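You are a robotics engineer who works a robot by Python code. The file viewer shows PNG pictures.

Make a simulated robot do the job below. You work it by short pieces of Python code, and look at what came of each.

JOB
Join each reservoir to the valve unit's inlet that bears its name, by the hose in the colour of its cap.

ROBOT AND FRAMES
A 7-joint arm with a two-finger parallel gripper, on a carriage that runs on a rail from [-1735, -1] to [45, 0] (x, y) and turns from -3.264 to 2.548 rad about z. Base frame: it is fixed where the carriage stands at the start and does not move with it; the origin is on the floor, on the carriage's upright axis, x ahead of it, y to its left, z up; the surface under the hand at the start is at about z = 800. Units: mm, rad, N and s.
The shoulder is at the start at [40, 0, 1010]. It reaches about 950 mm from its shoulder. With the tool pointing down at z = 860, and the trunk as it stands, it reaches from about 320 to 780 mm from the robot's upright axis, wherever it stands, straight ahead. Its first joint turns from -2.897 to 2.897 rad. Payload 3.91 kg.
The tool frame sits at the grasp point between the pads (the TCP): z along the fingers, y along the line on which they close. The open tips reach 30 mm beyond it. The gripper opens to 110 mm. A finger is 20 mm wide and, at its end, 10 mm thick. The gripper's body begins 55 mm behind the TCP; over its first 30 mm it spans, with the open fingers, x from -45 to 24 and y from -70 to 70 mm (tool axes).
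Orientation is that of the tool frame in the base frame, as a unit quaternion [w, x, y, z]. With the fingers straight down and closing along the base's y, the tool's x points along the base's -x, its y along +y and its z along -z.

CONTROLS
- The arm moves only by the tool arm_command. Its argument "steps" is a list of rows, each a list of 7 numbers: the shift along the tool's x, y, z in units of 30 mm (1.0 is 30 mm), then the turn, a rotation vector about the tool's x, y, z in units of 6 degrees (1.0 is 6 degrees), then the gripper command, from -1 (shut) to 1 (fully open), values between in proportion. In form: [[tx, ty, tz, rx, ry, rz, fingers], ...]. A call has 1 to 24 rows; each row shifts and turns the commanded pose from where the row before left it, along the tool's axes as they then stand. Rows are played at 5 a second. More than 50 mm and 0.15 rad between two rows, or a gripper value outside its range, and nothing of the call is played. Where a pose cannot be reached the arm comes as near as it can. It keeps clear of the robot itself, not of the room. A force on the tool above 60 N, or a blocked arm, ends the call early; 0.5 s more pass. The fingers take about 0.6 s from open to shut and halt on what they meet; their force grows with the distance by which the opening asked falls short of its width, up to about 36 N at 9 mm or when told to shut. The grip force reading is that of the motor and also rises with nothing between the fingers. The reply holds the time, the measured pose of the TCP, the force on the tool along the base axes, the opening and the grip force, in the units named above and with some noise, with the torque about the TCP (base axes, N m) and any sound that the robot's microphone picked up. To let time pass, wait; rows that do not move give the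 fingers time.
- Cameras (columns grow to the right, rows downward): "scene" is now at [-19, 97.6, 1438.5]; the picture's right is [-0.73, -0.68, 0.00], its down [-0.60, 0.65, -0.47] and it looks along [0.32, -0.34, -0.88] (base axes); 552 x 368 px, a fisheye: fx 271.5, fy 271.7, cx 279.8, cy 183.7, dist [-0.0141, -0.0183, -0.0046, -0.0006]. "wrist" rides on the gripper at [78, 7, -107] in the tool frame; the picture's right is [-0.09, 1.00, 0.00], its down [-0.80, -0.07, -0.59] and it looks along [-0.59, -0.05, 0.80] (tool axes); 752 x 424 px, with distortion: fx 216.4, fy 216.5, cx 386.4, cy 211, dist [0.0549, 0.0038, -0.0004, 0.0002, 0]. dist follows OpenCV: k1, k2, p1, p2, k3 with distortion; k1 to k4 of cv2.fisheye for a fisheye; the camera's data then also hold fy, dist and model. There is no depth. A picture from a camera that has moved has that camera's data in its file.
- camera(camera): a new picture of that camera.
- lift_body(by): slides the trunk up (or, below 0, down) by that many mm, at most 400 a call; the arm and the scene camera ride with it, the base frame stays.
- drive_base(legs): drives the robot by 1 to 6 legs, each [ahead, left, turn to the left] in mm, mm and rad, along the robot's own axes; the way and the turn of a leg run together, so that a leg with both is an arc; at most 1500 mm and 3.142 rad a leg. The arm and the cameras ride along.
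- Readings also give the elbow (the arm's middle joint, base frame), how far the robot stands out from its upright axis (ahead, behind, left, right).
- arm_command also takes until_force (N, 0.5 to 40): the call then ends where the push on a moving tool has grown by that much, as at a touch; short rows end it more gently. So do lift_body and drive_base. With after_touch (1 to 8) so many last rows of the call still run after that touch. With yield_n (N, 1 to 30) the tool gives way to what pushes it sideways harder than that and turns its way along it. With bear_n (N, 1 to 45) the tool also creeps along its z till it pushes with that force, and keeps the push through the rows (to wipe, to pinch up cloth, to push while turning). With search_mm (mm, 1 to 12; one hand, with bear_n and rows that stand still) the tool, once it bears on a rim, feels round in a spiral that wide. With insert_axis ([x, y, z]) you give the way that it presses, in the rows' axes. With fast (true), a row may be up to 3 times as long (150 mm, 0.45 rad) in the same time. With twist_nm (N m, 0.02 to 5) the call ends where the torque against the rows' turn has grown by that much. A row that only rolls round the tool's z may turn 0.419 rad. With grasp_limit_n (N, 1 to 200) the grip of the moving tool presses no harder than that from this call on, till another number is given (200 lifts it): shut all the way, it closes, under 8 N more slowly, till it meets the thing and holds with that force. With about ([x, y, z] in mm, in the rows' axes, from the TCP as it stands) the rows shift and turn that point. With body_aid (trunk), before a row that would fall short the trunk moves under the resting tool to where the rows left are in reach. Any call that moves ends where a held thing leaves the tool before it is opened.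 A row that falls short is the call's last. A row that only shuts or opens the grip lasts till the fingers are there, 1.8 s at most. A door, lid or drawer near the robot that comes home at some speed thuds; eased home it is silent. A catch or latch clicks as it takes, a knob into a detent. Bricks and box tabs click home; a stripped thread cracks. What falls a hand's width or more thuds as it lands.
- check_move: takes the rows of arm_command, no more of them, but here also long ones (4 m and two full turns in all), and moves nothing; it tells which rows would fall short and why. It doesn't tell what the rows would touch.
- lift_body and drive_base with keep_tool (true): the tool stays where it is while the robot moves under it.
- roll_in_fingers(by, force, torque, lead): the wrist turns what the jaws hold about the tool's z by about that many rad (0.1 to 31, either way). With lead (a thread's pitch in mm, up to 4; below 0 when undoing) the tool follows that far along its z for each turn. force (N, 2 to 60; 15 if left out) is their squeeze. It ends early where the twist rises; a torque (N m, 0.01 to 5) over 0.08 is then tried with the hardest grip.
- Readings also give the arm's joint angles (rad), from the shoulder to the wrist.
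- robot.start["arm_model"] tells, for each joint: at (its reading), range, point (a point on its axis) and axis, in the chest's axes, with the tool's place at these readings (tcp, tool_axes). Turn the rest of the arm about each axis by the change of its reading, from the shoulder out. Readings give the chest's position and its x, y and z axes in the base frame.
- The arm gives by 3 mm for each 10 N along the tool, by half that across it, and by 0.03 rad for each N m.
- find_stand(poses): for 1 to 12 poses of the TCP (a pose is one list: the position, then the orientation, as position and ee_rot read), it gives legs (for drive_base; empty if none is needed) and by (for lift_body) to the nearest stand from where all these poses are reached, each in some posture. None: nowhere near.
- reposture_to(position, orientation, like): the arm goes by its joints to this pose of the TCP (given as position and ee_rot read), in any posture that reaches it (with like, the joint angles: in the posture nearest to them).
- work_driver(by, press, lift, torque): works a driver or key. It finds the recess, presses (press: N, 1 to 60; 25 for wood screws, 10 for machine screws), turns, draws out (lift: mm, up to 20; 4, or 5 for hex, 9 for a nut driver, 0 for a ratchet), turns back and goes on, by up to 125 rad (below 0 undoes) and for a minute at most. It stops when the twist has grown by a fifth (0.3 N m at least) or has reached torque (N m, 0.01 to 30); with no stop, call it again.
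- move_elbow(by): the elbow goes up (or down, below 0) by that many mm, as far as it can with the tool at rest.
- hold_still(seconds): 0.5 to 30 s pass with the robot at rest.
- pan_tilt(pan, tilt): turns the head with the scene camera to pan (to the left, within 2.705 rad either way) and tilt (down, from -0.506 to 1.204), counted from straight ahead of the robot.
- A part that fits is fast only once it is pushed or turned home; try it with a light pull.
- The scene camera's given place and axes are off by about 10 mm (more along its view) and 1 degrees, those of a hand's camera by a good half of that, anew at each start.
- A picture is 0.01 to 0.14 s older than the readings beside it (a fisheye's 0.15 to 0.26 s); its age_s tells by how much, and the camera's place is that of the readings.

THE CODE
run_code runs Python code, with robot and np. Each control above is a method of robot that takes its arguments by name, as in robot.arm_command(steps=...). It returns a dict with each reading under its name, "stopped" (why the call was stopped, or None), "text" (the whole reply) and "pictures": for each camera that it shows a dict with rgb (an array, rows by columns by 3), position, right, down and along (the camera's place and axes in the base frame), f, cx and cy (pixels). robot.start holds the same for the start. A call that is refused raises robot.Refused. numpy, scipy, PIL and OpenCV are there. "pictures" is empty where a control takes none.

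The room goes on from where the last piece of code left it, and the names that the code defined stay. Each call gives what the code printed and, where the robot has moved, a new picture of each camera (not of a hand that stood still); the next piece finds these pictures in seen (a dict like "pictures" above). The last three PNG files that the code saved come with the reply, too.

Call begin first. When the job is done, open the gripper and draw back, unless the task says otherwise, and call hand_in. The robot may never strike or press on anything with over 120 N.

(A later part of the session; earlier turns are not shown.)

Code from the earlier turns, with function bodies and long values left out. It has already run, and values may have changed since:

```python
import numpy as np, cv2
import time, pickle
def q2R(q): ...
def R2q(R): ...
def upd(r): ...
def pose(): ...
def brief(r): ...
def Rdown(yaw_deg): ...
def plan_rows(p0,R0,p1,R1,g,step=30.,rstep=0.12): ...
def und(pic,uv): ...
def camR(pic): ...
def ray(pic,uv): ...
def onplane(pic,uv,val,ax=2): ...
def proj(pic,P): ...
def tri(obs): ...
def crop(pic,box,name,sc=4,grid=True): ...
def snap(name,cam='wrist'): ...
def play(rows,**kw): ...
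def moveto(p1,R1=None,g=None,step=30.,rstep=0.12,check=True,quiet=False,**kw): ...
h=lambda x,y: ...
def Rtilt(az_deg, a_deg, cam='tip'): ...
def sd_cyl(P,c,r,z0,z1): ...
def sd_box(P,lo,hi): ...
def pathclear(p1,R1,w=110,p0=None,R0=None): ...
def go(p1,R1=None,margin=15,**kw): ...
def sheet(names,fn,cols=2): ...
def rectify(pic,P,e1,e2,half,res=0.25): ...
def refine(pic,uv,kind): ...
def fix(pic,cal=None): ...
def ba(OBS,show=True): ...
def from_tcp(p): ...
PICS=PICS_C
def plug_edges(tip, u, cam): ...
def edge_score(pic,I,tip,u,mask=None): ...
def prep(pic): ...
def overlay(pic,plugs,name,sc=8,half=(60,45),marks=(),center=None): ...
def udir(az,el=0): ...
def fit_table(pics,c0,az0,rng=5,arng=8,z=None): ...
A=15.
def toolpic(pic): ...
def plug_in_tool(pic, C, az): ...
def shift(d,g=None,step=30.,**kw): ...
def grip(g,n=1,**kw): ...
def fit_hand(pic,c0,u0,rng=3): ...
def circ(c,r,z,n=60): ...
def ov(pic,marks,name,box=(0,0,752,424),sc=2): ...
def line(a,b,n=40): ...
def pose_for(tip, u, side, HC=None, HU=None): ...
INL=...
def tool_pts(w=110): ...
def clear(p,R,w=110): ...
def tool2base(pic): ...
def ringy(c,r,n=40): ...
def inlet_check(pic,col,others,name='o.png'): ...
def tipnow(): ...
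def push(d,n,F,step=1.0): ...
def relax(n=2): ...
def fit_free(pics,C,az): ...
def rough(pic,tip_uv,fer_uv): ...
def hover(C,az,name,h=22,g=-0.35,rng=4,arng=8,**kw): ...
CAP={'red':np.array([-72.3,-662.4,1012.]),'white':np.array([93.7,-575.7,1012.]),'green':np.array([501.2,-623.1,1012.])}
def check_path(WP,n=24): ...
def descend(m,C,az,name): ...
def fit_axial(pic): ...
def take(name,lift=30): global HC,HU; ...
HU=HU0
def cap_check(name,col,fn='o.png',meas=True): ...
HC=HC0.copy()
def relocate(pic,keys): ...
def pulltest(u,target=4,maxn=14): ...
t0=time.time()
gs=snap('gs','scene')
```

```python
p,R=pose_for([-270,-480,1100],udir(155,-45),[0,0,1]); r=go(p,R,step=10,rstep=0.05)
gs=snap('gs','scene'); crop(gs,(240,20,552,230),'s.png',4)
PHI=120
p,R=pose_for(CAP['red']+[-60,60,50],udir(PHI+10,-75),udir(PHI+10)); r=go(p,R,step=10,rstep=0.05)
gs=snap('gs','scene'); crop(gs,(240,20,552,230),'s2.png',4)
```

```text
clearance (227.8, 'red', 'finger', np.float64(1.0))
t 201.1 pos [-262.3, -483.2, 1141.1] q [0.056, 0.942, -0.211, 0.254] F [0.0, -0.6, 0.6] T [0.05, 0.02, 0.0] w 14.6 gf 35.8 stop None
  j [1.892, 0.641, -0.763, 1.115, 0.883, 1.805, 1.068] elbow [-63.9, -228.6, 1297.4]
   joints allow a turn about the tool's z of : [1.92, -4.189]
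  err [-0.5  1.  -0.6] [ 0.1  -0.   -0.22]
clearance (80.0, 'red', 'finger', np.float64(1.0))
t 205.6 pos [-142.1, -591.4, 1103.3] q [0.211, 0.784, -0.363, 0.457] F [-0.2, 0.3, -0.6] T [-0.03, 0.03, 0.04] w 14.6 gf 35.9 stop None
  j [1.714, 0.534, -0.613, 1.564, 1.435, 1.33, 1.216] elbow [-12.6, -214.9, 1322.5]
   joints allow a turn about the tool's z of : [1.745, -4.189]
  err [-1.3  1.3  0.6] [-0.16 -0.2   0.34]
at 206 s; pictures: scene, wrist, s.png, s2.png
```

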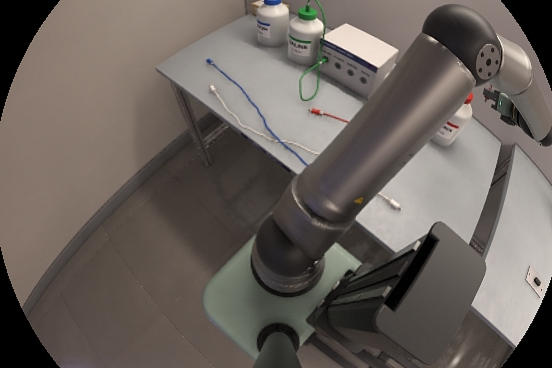

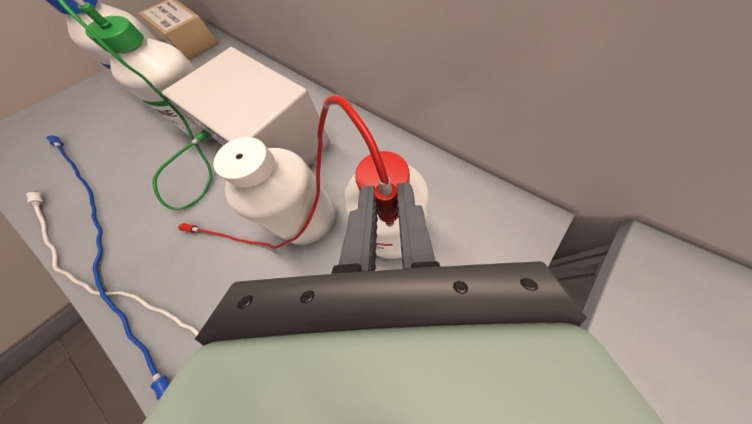

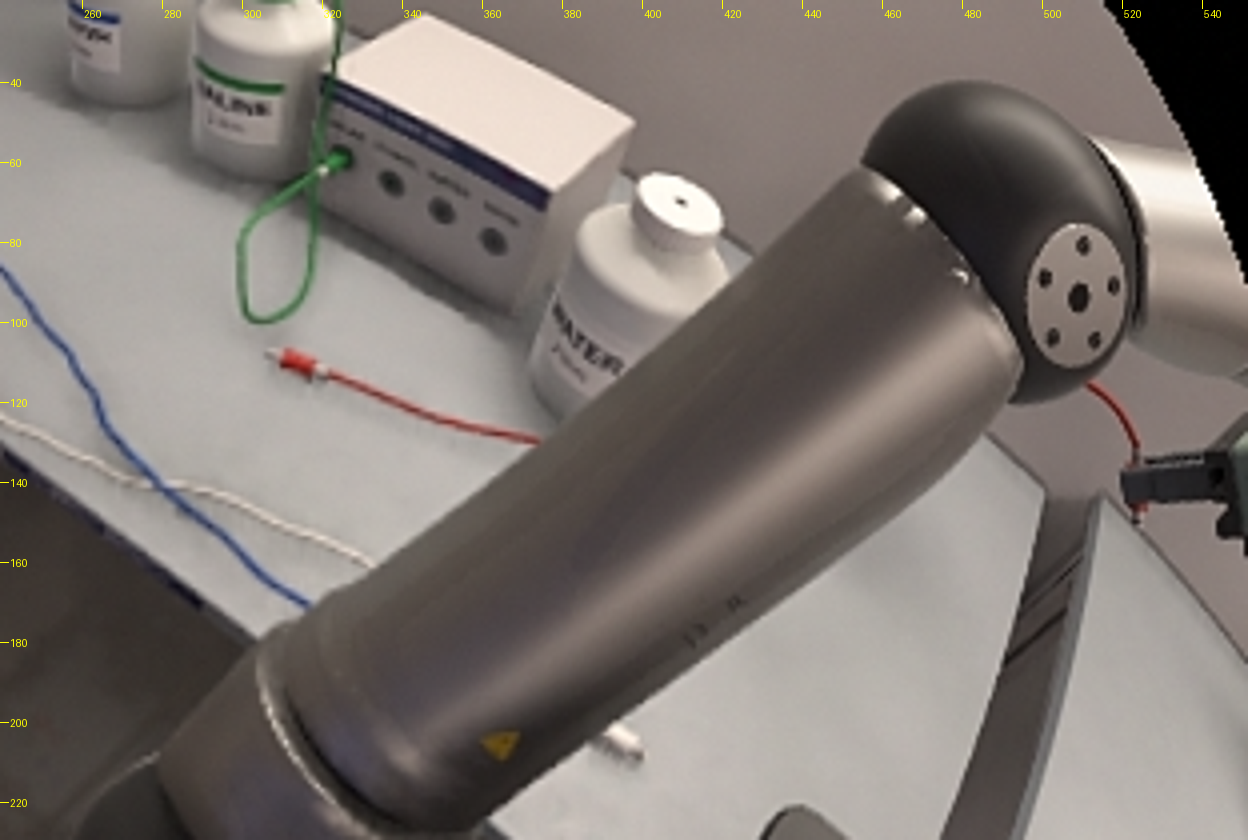

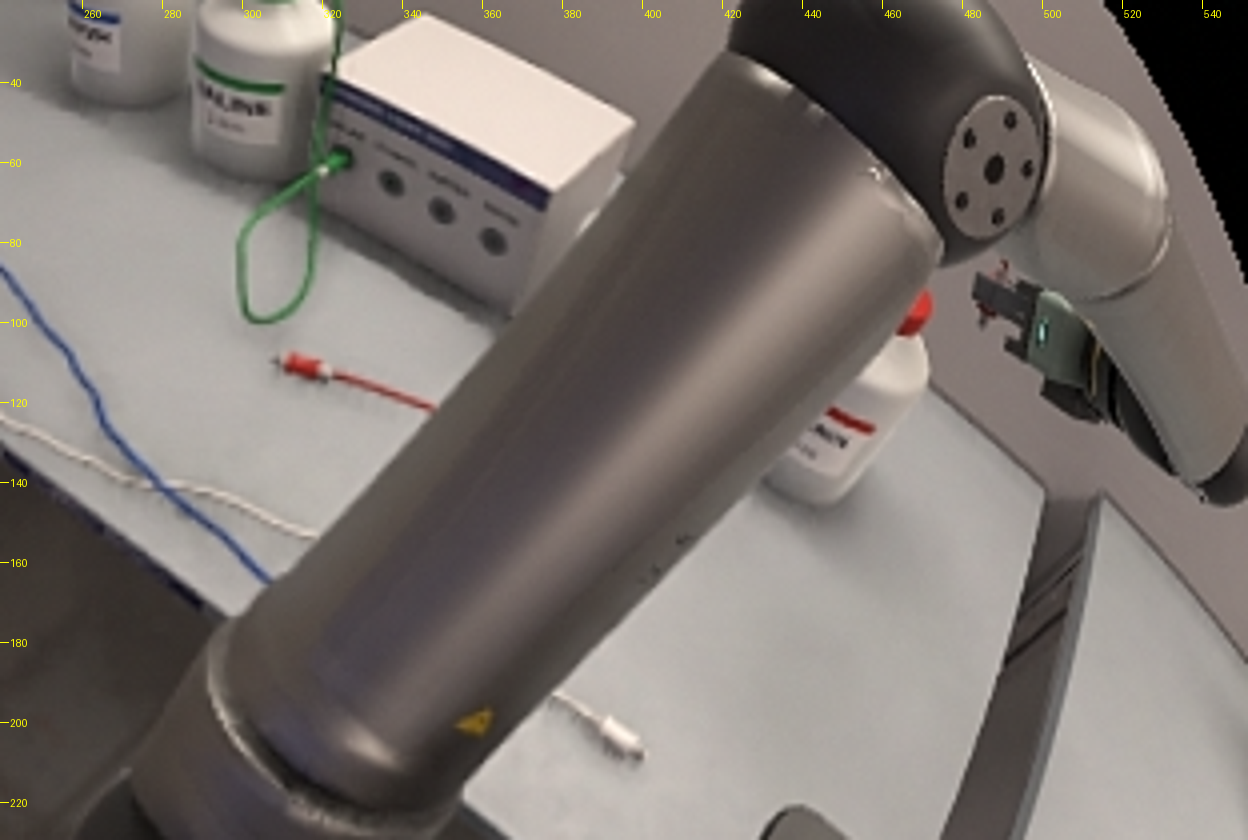

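```python
def cap_check2(name,col,keys,fn='o.png'):
    pic=relocate(fix(snap(name)),keys); o,M=tool2base(pic); tip=o+M@(HC+28*HU); Q=CAP[col]
    e=tip-Q; print('tip - socket',e.round(1),'axis',(M@HU).round(3),'read tip',(tipnow()-Q).round(1))
    overlay(pic,[(tip,M@HU)],fn,sc=7,half=(70,55),marks=[circ(Q,4.2,Q[2],30),circ(Q,31.5,Q[2],90)],center=(388,220)); return e
p,R=pose_for(CAP['red']+[0,0,25],[0,0,-1],udir(PHI)); r=go(p,R,step=8,rstep=0.04)
e=cap_check2('r1','red',[('cap','red'),('cap','white')])
```

```text
clearance (43.2, 'red', 'finger', np.float64(1.0))
t 208.2 pos [-84.0, -643.1, 1073.2] q [0.304, 0.686, -0.398, 0.527] F [-0.4, -0.2, -1.0] T [0.01, -0.01, 0.03] w 14.6 gf 35.9 stop None
  j [1.644, 0.555, -0.489, 1.74, 1.883, 1.131, 0.974] elbow [2.8, -226.1, 1312.6]
   joints allow a turn about the tool's z of : [2.094, -4.712]
  err [ 0.  -0.4  0.2] [ 0.26 -0.01 -0.14]
camera shift [-0.6 -0.2  0.5]
tip - socket [-1.2 -0.4 24.8] axis [ 0.002  0.004 -1.   ] read tip [ 0.  -0.3 25.1]
at 208 s; pictures: scene, wrist, o.png
```

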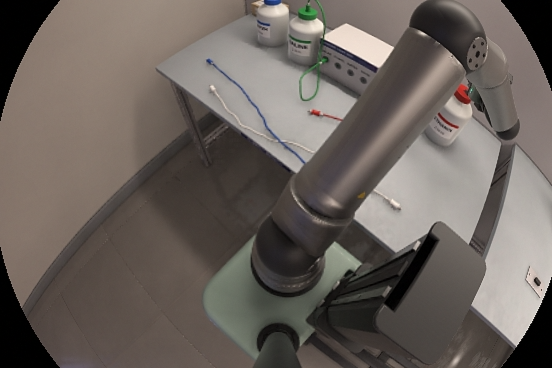

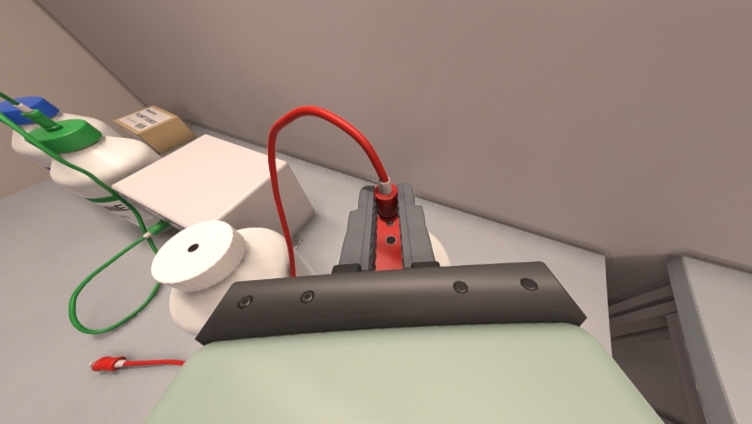

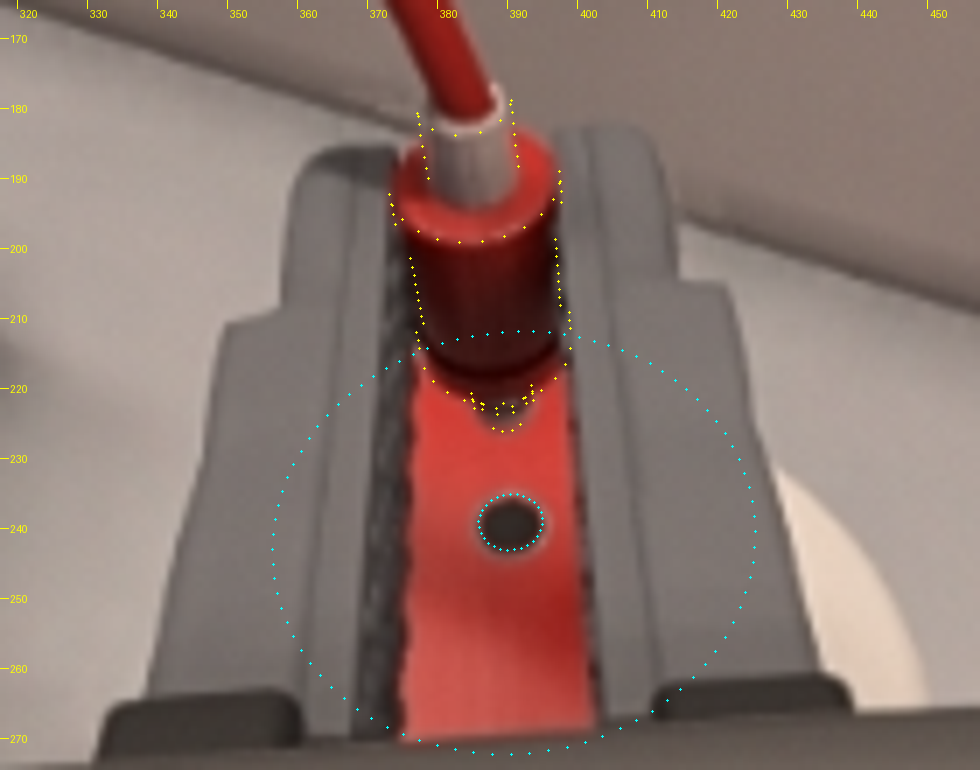

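```python
r=shift([-e[0],-e[1],-(e[2]-7)],step=3)
e=cap_check2('r2','red',[('cap','red'),('cap','white')])
```

```text
camera shift [-0.9 -0.1  1.1]
tip - socket [ 0.5 -0.3  7.5] axis [-0.     0.003 -1.   ] read tip [ 2.5 -0.9  7. ]
at 210 s; pictures: scene, wrist, o.png
```

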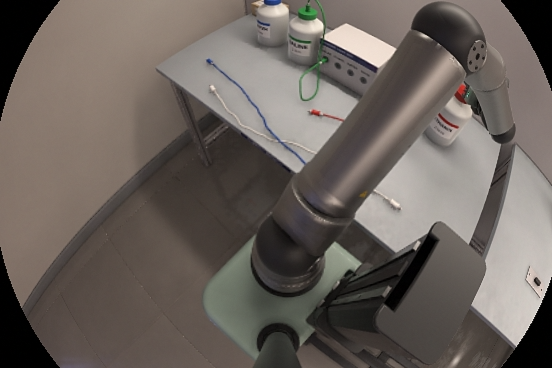

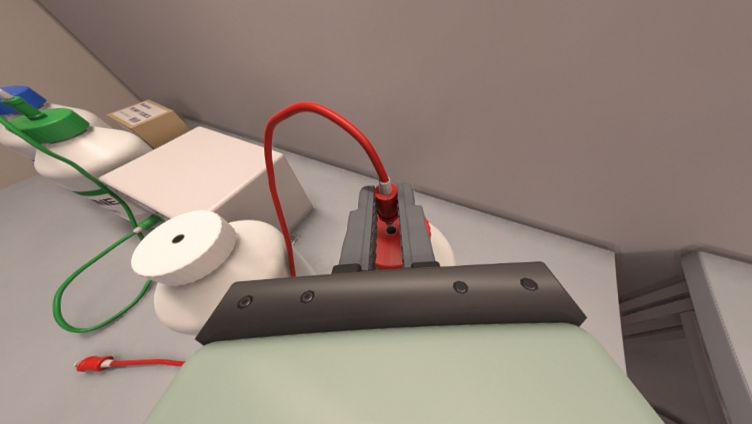

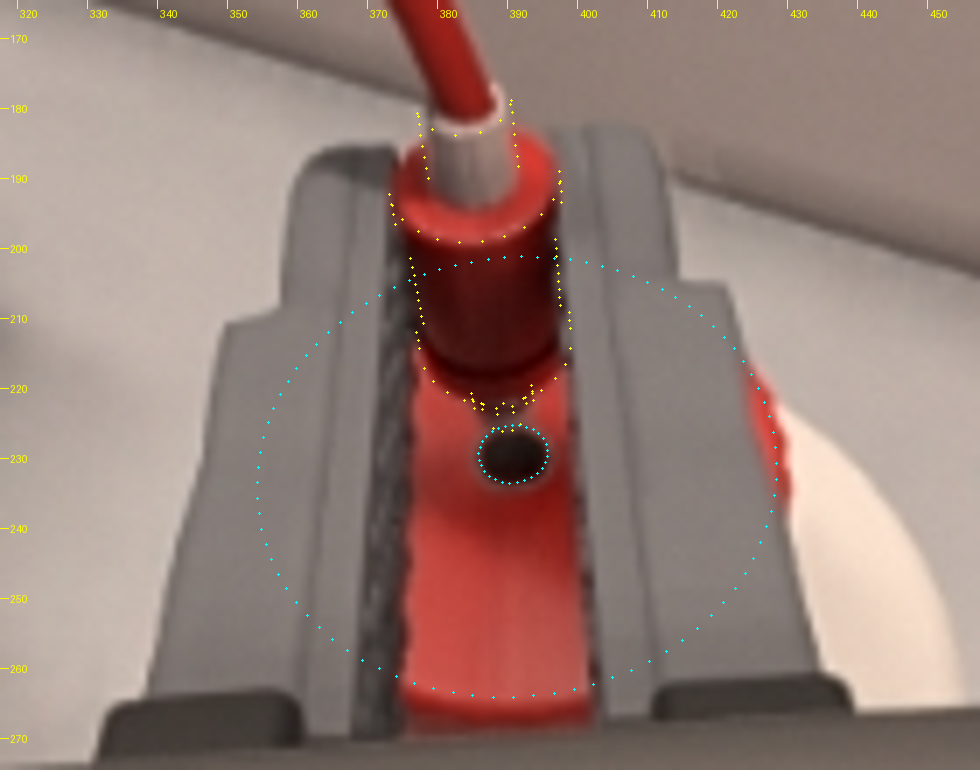

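```python
r=shift([-0.4,0.4,-4],step=1.5)
r=push([0,0,-1],15,12)
```

```text
tip [ -72.3 -661.8 1003.8] F [-1.6, 3.2, 7.1] mean [-1.25, 3.16, 6.73] T [-0.04, -0.02, 0.0] w 14.6 []
at 214 s; pictures: scene, wrist
```

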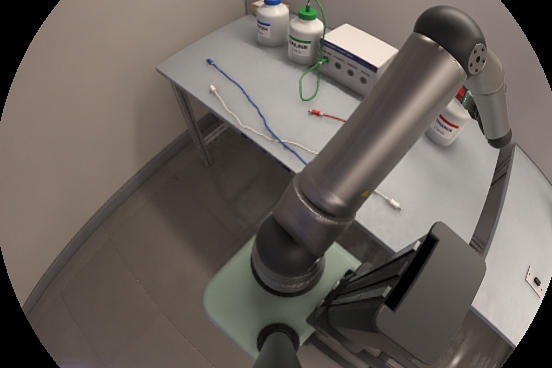

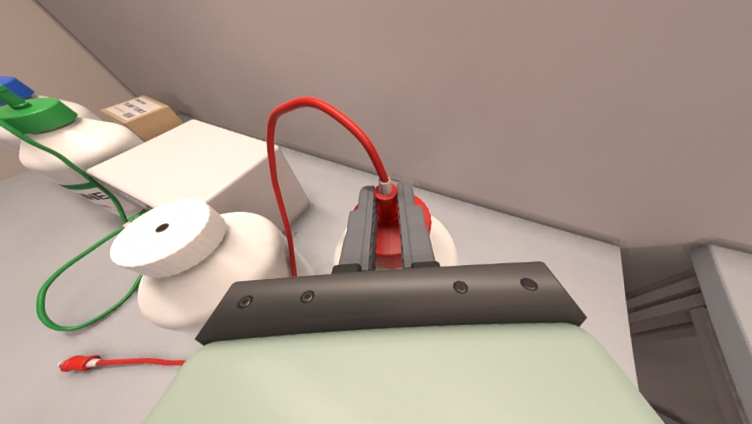

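```python
r=shift([-0.4,1.0,-0.5]); r=upd(robot.hold_still(seconds=0.5)); print(r['mean force'],tipnow().round(1))
r=push([-0.05,0.12,-1],7,14)
```

```text
[-0.74, 1.2, 7.68] [ -72.3 -661.7 1003.4]
tip [ -70.8 -661.3  997.9] F [1.1, -0.6, 10.8] mean [0.74, -0.84, 11.01] T [-0.26, -0.16, -0.01] w 14.6 ['heard: snap']
at 217 s; pictures: scene, wrist
```

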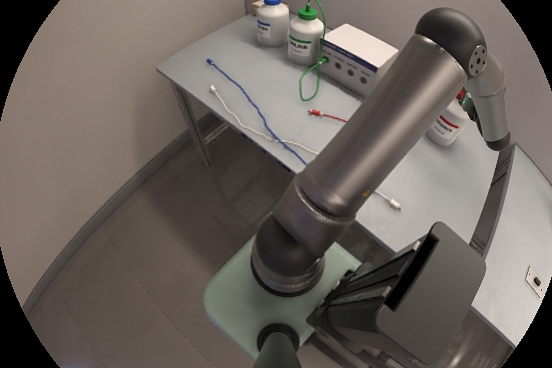

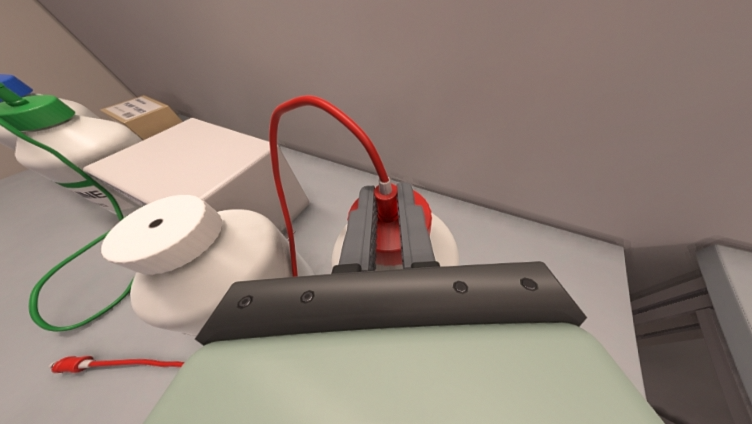

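```python
f=pulltest([0,0,-1]); relax(3)
assert f>3.5
r=grip(-0.45,2); print(r['wrist_force'],r['grip_width'])
r=shift(udir(PHI)*30+[0,0,8],step=6); r=shift(udir(PHI)*70+[0,0,35],step=12); brief(r)
o1=snap('r3'); crop(o1,(200,60,620,300),'o.png',3)
```

```text
pull 4.2 N; tip moved out 0.11 [0.27, 0.64, -4.2]
relaxed [1.09, 2.3, -0.3] [ -70.8 -661.3  997.9]
[0.1, -0.3, 0.1] 30.6
t 229.4 pos [-133.7, -555.8, 1077.7] q [0.303, 0.686, -0.398, 0.528] F [-0.1, -0.3, 0.2] T [-0.01, -0.03, 0.02] w 30.6 gf 0.0 stop None
  j [1.74, 0.443, -0.553, 1.92, 1.778, 1.276, 0.901] elbow [-11.5, -187.4, 1338.1]
   joints allow a turn about the tool's z of : [2.094, -3.84]
at 229 s; pictures: scene, wrist, o.png
```

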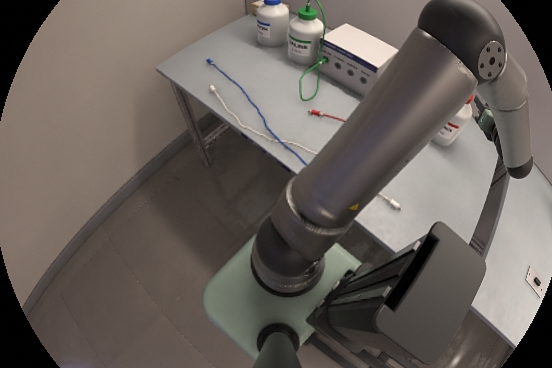

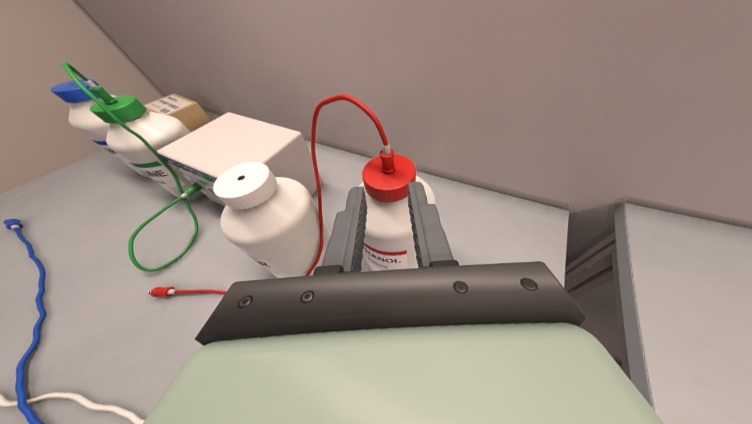

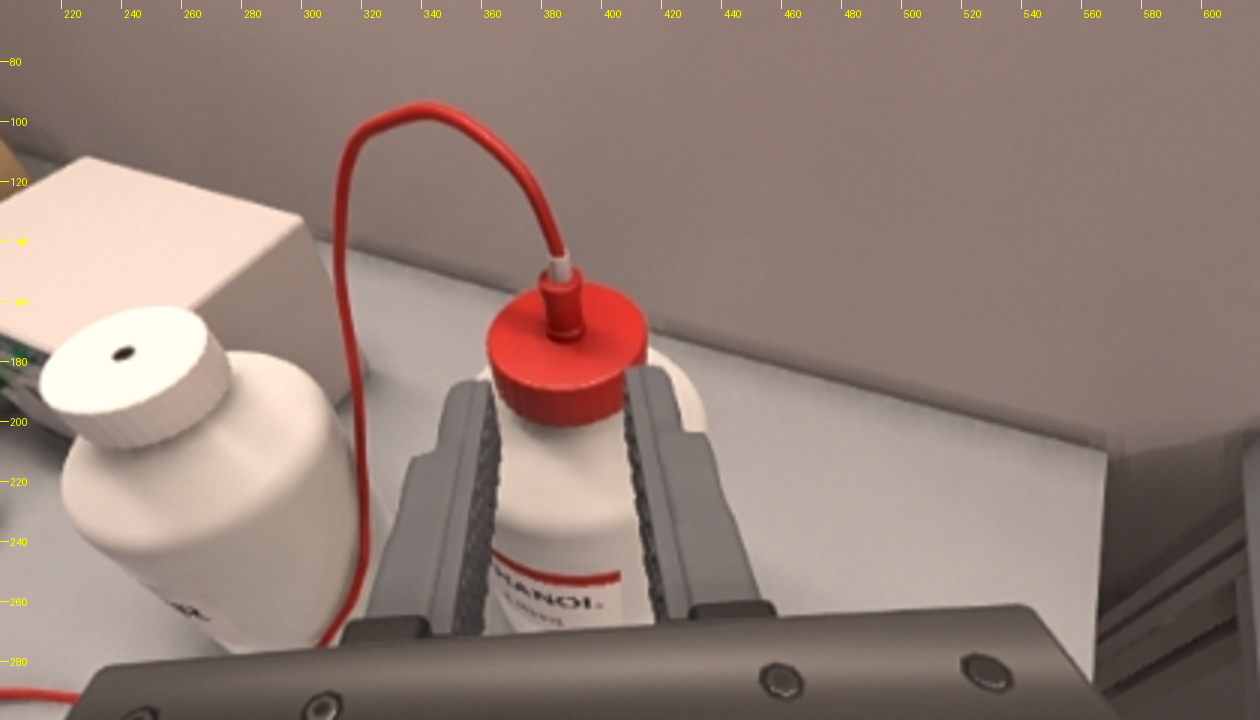

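```python
C,az=rough(fix(o1),(148,292),(175,291)); print(C,az)
r=go([-130,-420,1100],Rtilt(165,0,'hose'),step=20,rstep=0.1,quiet=True)
r=go([100,-390,1060],Rtilt(265,5,'hose'),step=20,rstep=0.1,quiet=True)
r=go([260,-390,960],Rtilt(-20,5,'hose'),step=20,rstep=0.1,quiet=True,g=0.0)
s1=fix(snap('s1')); C,az,sc=fit_table([s1],C,az,7.5,12); print(C,az,sc)
overlay(s1,[(C+28*udir(az),udir(az))],'o2.png')
```

```text
len 48.5
[ 275.73633789 -406.6754967   808.7       ] 26.270846277033858
[ 277.97898665 -405.81266229  808.7       ] 25.187668103711715 -7.259213924407959
at 240 s; pictures: scene, wrist, o2.png
```

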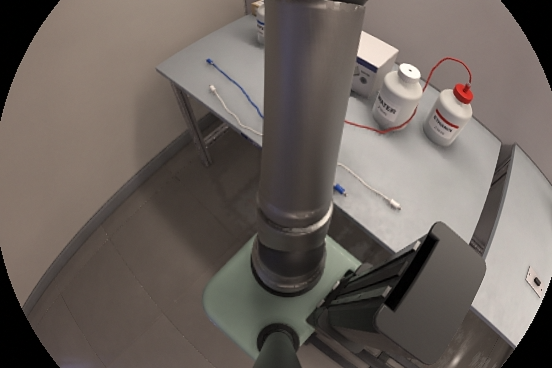

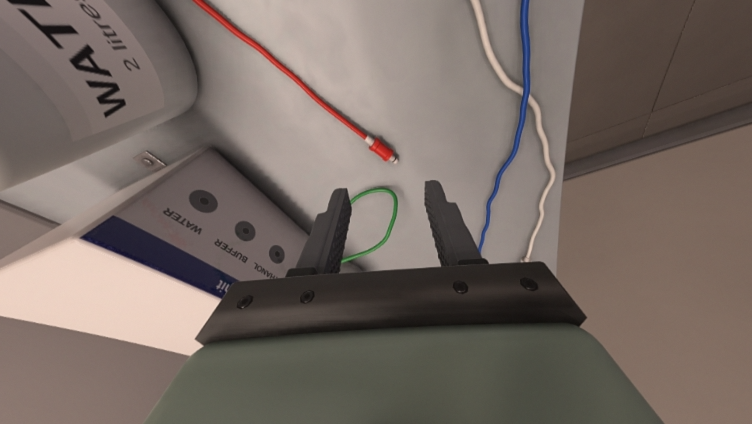

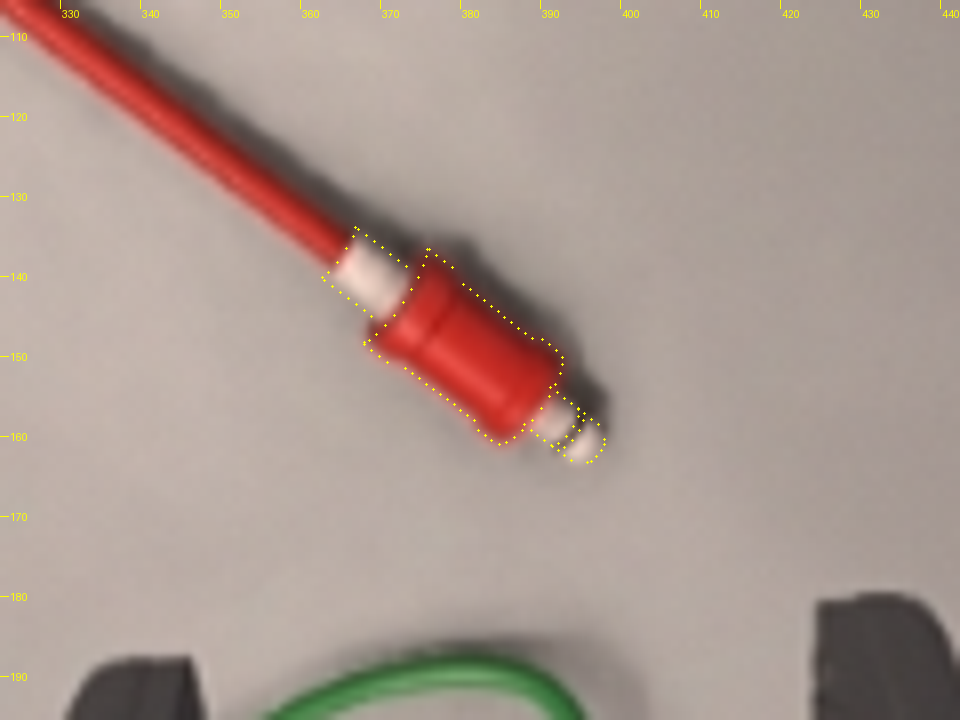

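```python
m,C,az=hover(C,az,'s2',h=20,rng=3,arng=4,step=12,rstep=0.06)
ct,ut=descend(m,C,az,'s3')
assert abs(ct[0]+0.5)<1.8 and abs(ct[1])<2.5 and abs(ct[2]-24.3)<1.8 and abs(ut[1])<0.05
take('s4',lift=50)
```

```text
clearance (20.9, 'table', 'finger', np.float64(1.0))
t 243.2 pos [272.5, -408.2, 852.2] q [0.13, -0.217, 0.967, 0.028] F [-0.2, 0.0, 0.1] T [-0.03, -0.03, -0.03] w 35.9 gf 0.1 stop None
  j [1.211, 0.529, 0.052, 1.977, 0.384, 0.681, -1.913] elbow [121.4, -207.4, 1319.3]
   joints allow a turn about the tool's z of : [5.585, -2.269]
  err [ 0.4  0.4 -0.6] [ 0.   -0.31  0.09]
plug [ 276.4 -406.4  808.7] 25.3 -6.45
STOPPED stopped in row 9: the force on the tool changed by as much as was asked; the commanded pose now lies on the row's line, as far along as the tool got
[270.6, -411.7, 832.3] [-0.8, -0.4, 1.4]
plug [ 277.1 -407.2  808.7] 24.8 in tool [-0.4  0.3 22.7] [-0.965 -0.007  0.261]
w 14.8 36.1 [-0.5, -0.3, 0.7]
axial 1.0 5.75
HC [-1.9 -0.3 24.3] w 14.8
at 249 s; pictures: scene, wrist, o.png
```

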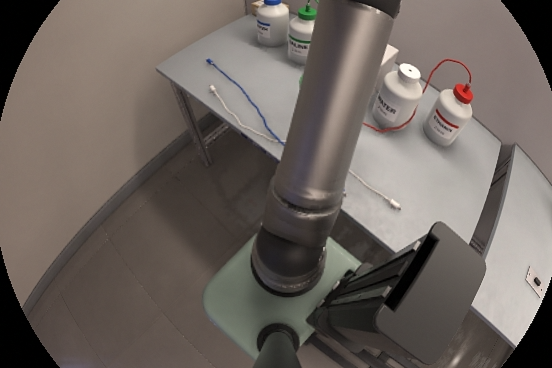

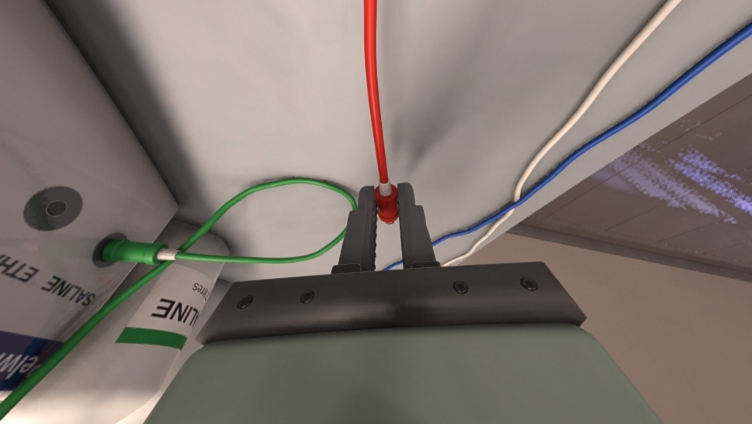

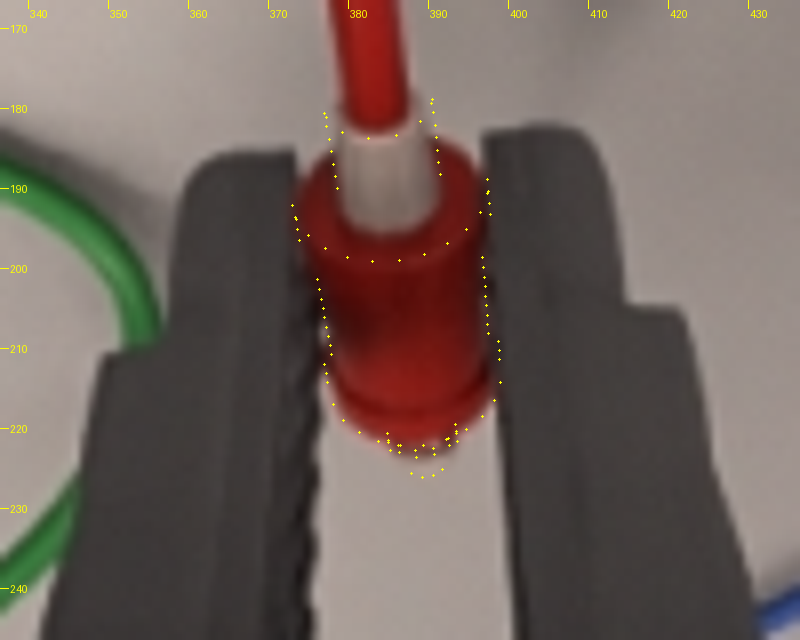

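```python
def cmask(pic,col):
    I=pic['rgb'].astype(int);r,g,b=I[...,0],I[...,1],I[...,2]
    return {'green':(g>r+15)&(g>b+15),'red':(r>g*1.8)&(r>b*1.8)&(r>50),'blue':(b>r+25)&(b>g+10)}[col]
def carve(names,col,lo,hi,st=4):
    G=np.stack(np.meshgrid(*[np.arange(a,b,st) for a,b in zip(lo,hi)],indexing='ij'),-1).reshape(-1,3).astype(float)
    ok=np.zeros(len(G),int)
    for n in names:
        p=fix(PICS[n]);m=cv2.dilate(cmask(p,col).astype(np.uint8),np.ones((3,3)))
        c=(G-p['position'])@camR(p);fr=(c[:,2]>20)&(np.abs(c[:,0])<2*c[:,2])&(np.abs(c[:,1])<1.3*c[:,2])
        uv=np.round(proj(p,G)).clip(-1e4,1e4).astype(int);ins=fr&(uv[:,0]>=0)&(uv[:,0]<752)&(uv[:,1]>=0)&(uv[:,1]<424)
        ok[ins]+=m[uv[ins,1],uv[ins,0]]
    return G,ok
G,ok=carve(['o1','o2','r3','r1','s4'],'green',(350,-620,870),(480,-480,1130))
for z in range(870,1130,20):
    s=(np.abs(G[:,2]-z)<3); k=ok[s].max(); print(z,k,G[s][ok[s]==k].mean(0).round(),G[s][ok[s]==k].std(0).round())
```

```text
870 5 [ 383. -570.  870.] [ 6. 14.  0.]
890 5 [ 393. -568.  890.] [6. 3. 0.]
910 5 [ 400. -580.  910.] [2. 0. 0.]
930 5 [ 402. -584.  930.] [3. 0. 0.]
950 5 [ 402. -586.  950.] [0. 2. 0.]
970 4 [ 402. -590.  970.] [0. 2. 0.]
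990 4 [ 455. -610.  990.] [32. 13.  0.]
1010 4 [ 464. -608. 1010.] [25. 10.  0.]
1030 4 [ 427. -599. 1030.] [27. 11.  0.]
1050 4 [ 424. -596. 1050.] [2. 3. 0.]
1070 2 [ 447. -602. 1070.] [31. 31.  0.]
1090 1 [ 436. -559. 1090.] [42. 34.  0.]
1110 2 [ 473. -533. 1110.] [3. 7. 0.]
at 249 s; pictures: none, as the robot has not moved
```

```python
r=go([285,-440,920],Rtilt(-35,A,'hose'),step=8,rstep=0.06,quiet=True); print(r['wrist_force'])
side=[-np.sin(np.radians(2)),0,np.cos(np.radians(2))]
p,R=pose_for(INL['red']+[-20,70,25],[0,-1,0],side); r=go(p,R,step=6,rstep=0.05,until_force=4)
gs=snap('gs','scene'); crop(gs,(300,20,500,170),'s.png',5)
p,R=pose_for(INL['red']+[0,35,0],[0,-1,0],side); r=go(p,R,step=5,until_force=4)
r=upd(robot.hold_still(seconds=1)); print(r['mean force'])
t1=fix(snap('t1')); e=inlet_check(t1,'red',['white','blue'],'o.png')
```

```text
[-1.1, 0.2, -1.6]
clearance (82.8, 'unit', 'body', np.float64(0.73))
t 257.3 pos [311.7, -482.3, 914.2] q [0.103, 0.703, 0.699, -0.08] F [-0.1, -0.3, 0.1] T [0.02, -0.01, -0.02] w 14.9 gf 35.9 stop None
  j [0.527, 0.574, -0.644, 1.813, 0.394, 0.637, 0.236] elbow [228.6, -136.0, 1310.9]
   joints allow a turn about the tool's z of : [3.316, -4.363]
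  err [ 0.8  1.7 -3.1] [-0.07  0.11 -0.08]
clearance (42.5, 'unit', 'body', np.float64(1.0))
t 259.7 pos [330.8, -520.3, 894.2] q [0.103, 0.704, 0.699, -0.077] F [0.4, 0.4, -0.5] T [0.01, 0.02, 0.01] w 14.9 gf 35.7 stop None
  j [0.609, 0.691, -0.592, 1.667, 0.44, 0.67, 0.215] elbow [245.6, -168.9, 1282.6]
   joints allow a turn about the tool's z of : [3.316, -4.189]
  err [-0.1 -1.3  1.9] [ 0.18 -0.14 -0.13]
[0.09, -0.09, 0.22]
white [-1.3  0.   0.5] 13.5
blue [-1.5  0.   0.5] 13.2
tip - inlet (picture) [ 0.2 34.7  2.3] axis [-0.    -1.    -0.003]
at 261 s; pictures: scene, wrist, s.png, o.png
```

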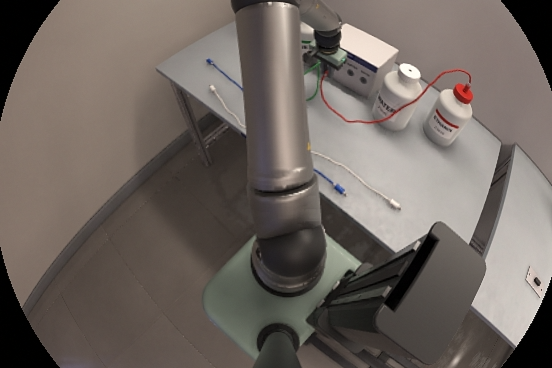

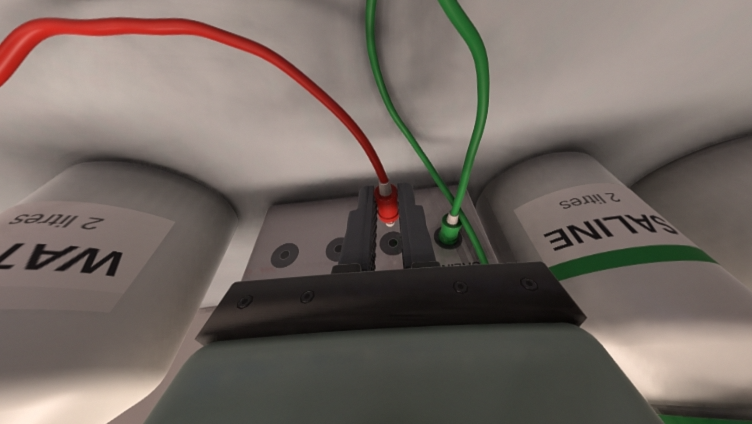

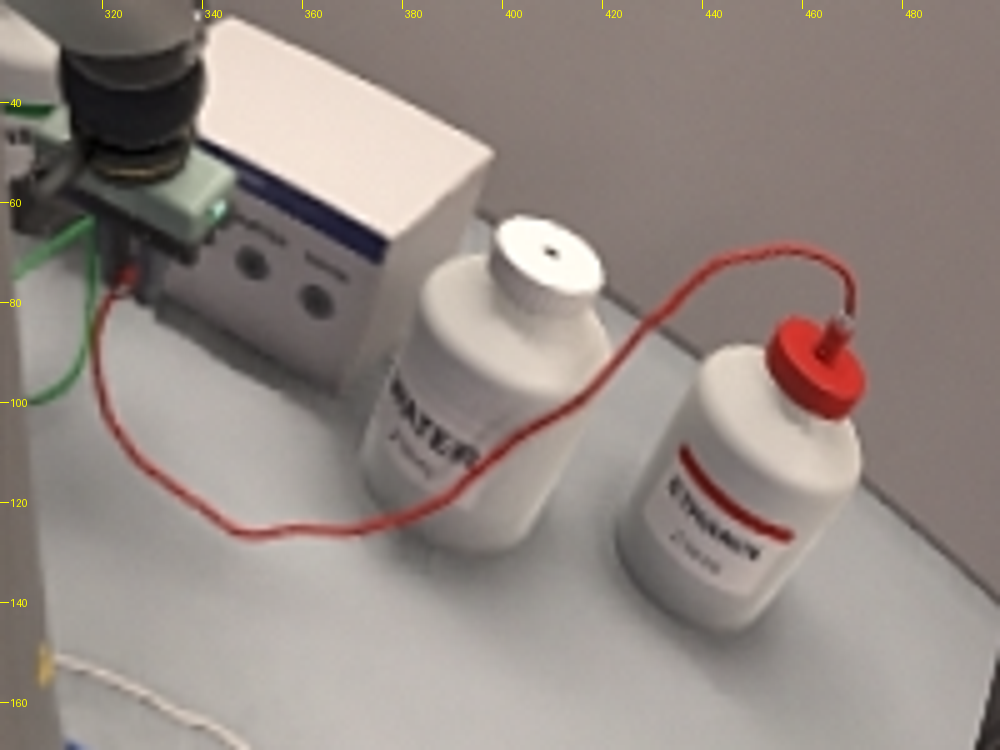

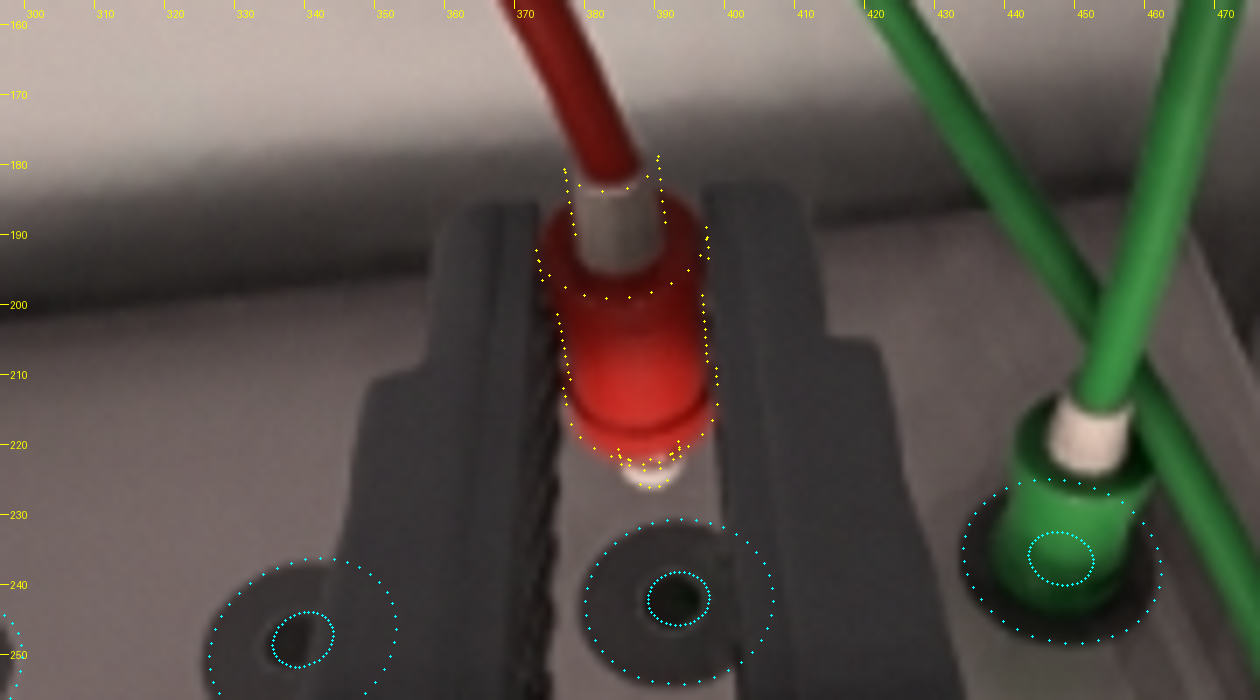

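```python
r=shift([-e[0],-(e[1]-14),-(e[2]-0.3)],step=5,until_force=5)
t2=fix(snap('t2')); e=inlet_check(t2,'red',['white','blue'],'o2.png')
r=shift([-e[0],-(e[1]-4),-(e[2]-0.3)],step=3,until_force=5)
t2=fix(snap('t3')); e=inlet_check(t2,'red',['white','blue'],'o.png')
```

```text
white [-1.8  0.   1. ] 13.5
blue [-1.8  0.   1.1] 13.5
tip - inlet (picture) [ 0.1 13.4  0.5] axis [-0.001 -1.    -0.006]
white [1.3 0.  1.1] 13.5
blue [1.1 0.  1. ] 13.5
tip - inlet (picture) [ 0.   3.1 -0.1] axis [ 0.001 -1.    -0.003]
at 263 s; pictures: scene, wrist, o2.png, o.png
```

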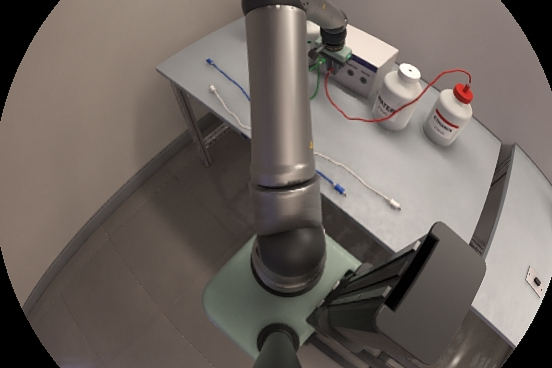

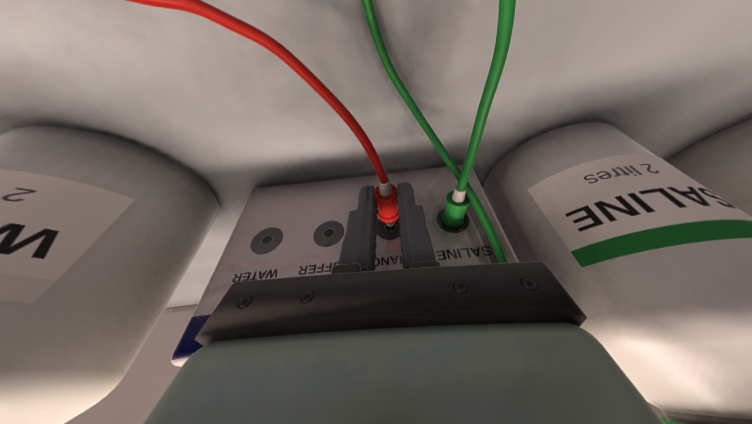

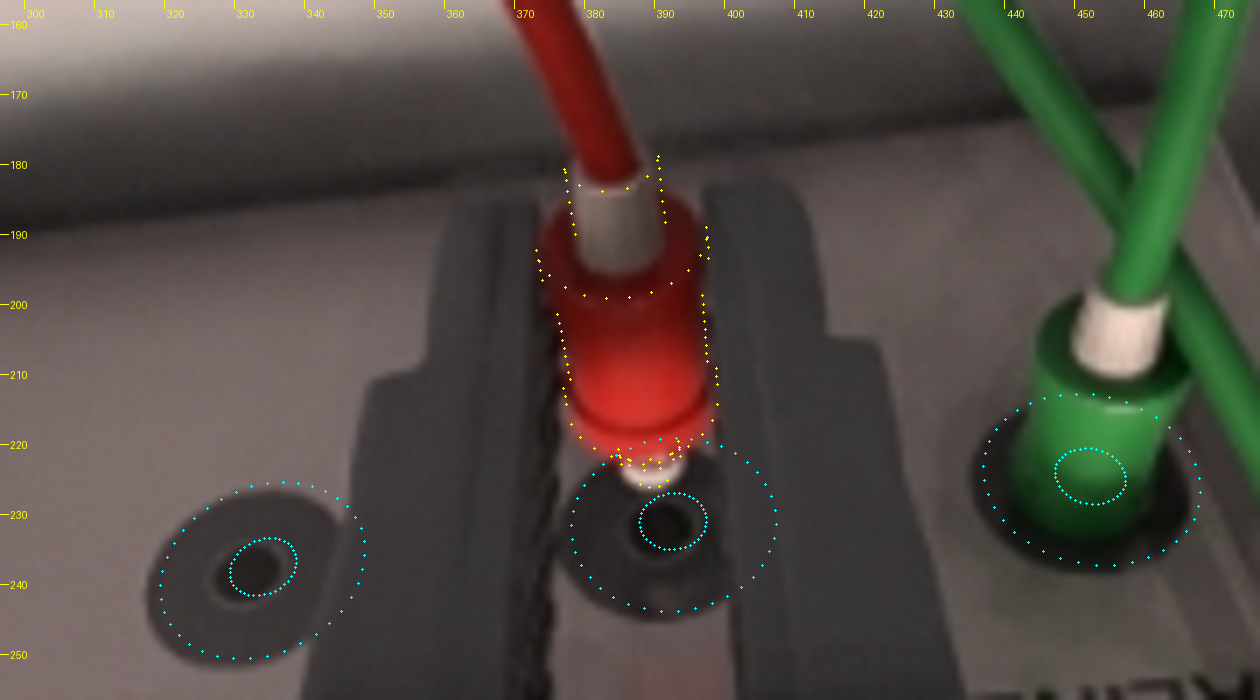

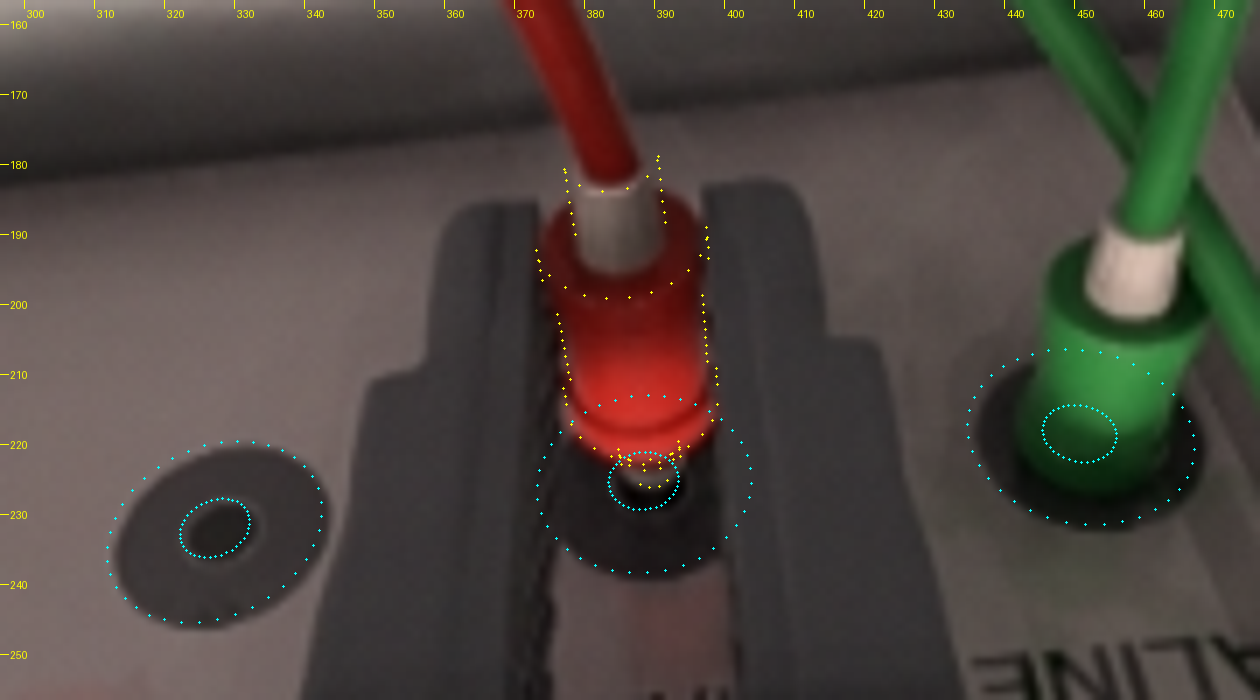

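```python
r=push([0,-1,0.03],13,14)
if 'snap' not in r['text'] and tipnow()[1]<-593.5: r=push([0,-1,0],8,14)
```

```text
tip [ 330.5 -595.6  870.6] F [0.1, 5.0, 2.7] mean [-1.12, 6.23, 2.02] T [0.04, 0.05, -0.08] w 14.8 []
tip [ 330.5 -601.7  869.8] F [-2.2, 12.3, 1.3] mean [-2.49, 12.65, 2.07] T [0.18, 0.02, -0.09] w 14.8 ['heard: snap']
at 269 s; pictures: scene, wrist
```

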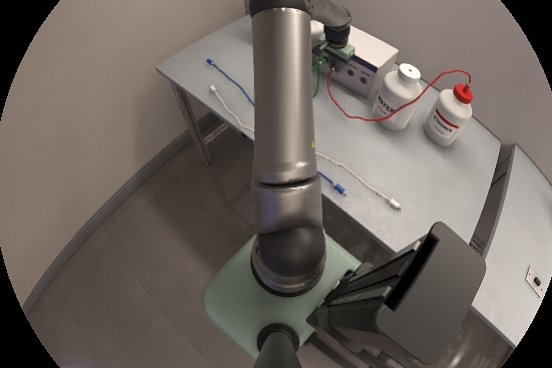

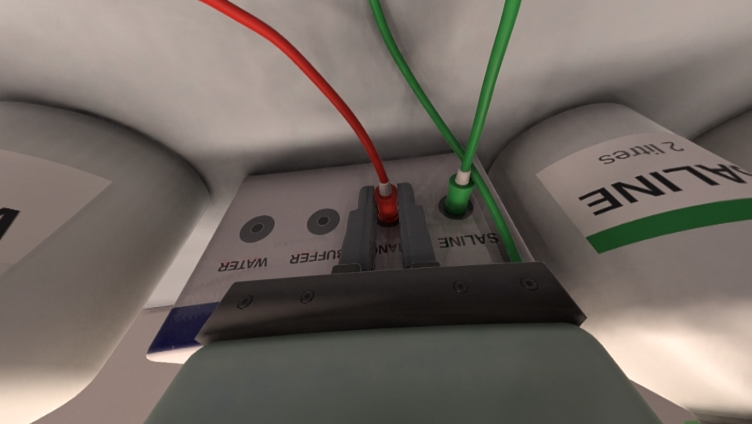

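```python
f=pulltest([0,-1,0]); relax(3)
assert f>3.5
r=grip(-0.45,2); print(r['wrist_force'],r['grip_width'])
r=shift([0,12,30],step=8); r=shift([-5,40,60],step=15)
k1=snap('u1'); crop(k1,(220,60,540,280),'o.png',4)
r=go([320,-330,1100],Rtilt(-90,0,'hose'),g=0.3)
k2=snap('u2'); crop(k2,(0,0,752,424),'o2.png',2)
```

```text
pull 7.1 N; tip moved out -0.03 [0.7, -7.13, -1.42]
relaxed [0.01, -0.06, -0.39] [ 330.7 -601.7  869.9]
[0.4, -0.2, 1.3] 30.1
clearance (58.7, 'unit', 'finger', np.float64(0.0))
t 281.7 pos [321.3, -329.6, 1100.4] q [0.002, 0.709, 0.705, 0.0] F [-0.7, -0.2, -0.9] T [-0.01, 0.02, -0.03] w 71.4 gf 0.1 stop None
  j [0.222, 0.14, -0.71, 1.782, 0.096, 1.251, 0.618] elbow [115.2, -42.8, 1379.7]
   joints allow a turn about the tool's z of : [3.316, -3.665]
  err [1.3 0.4 0.4] [-0.16 -0.16 -0.32]
at 282 s; pictures: scene, wrist, o.png, o2.png
```

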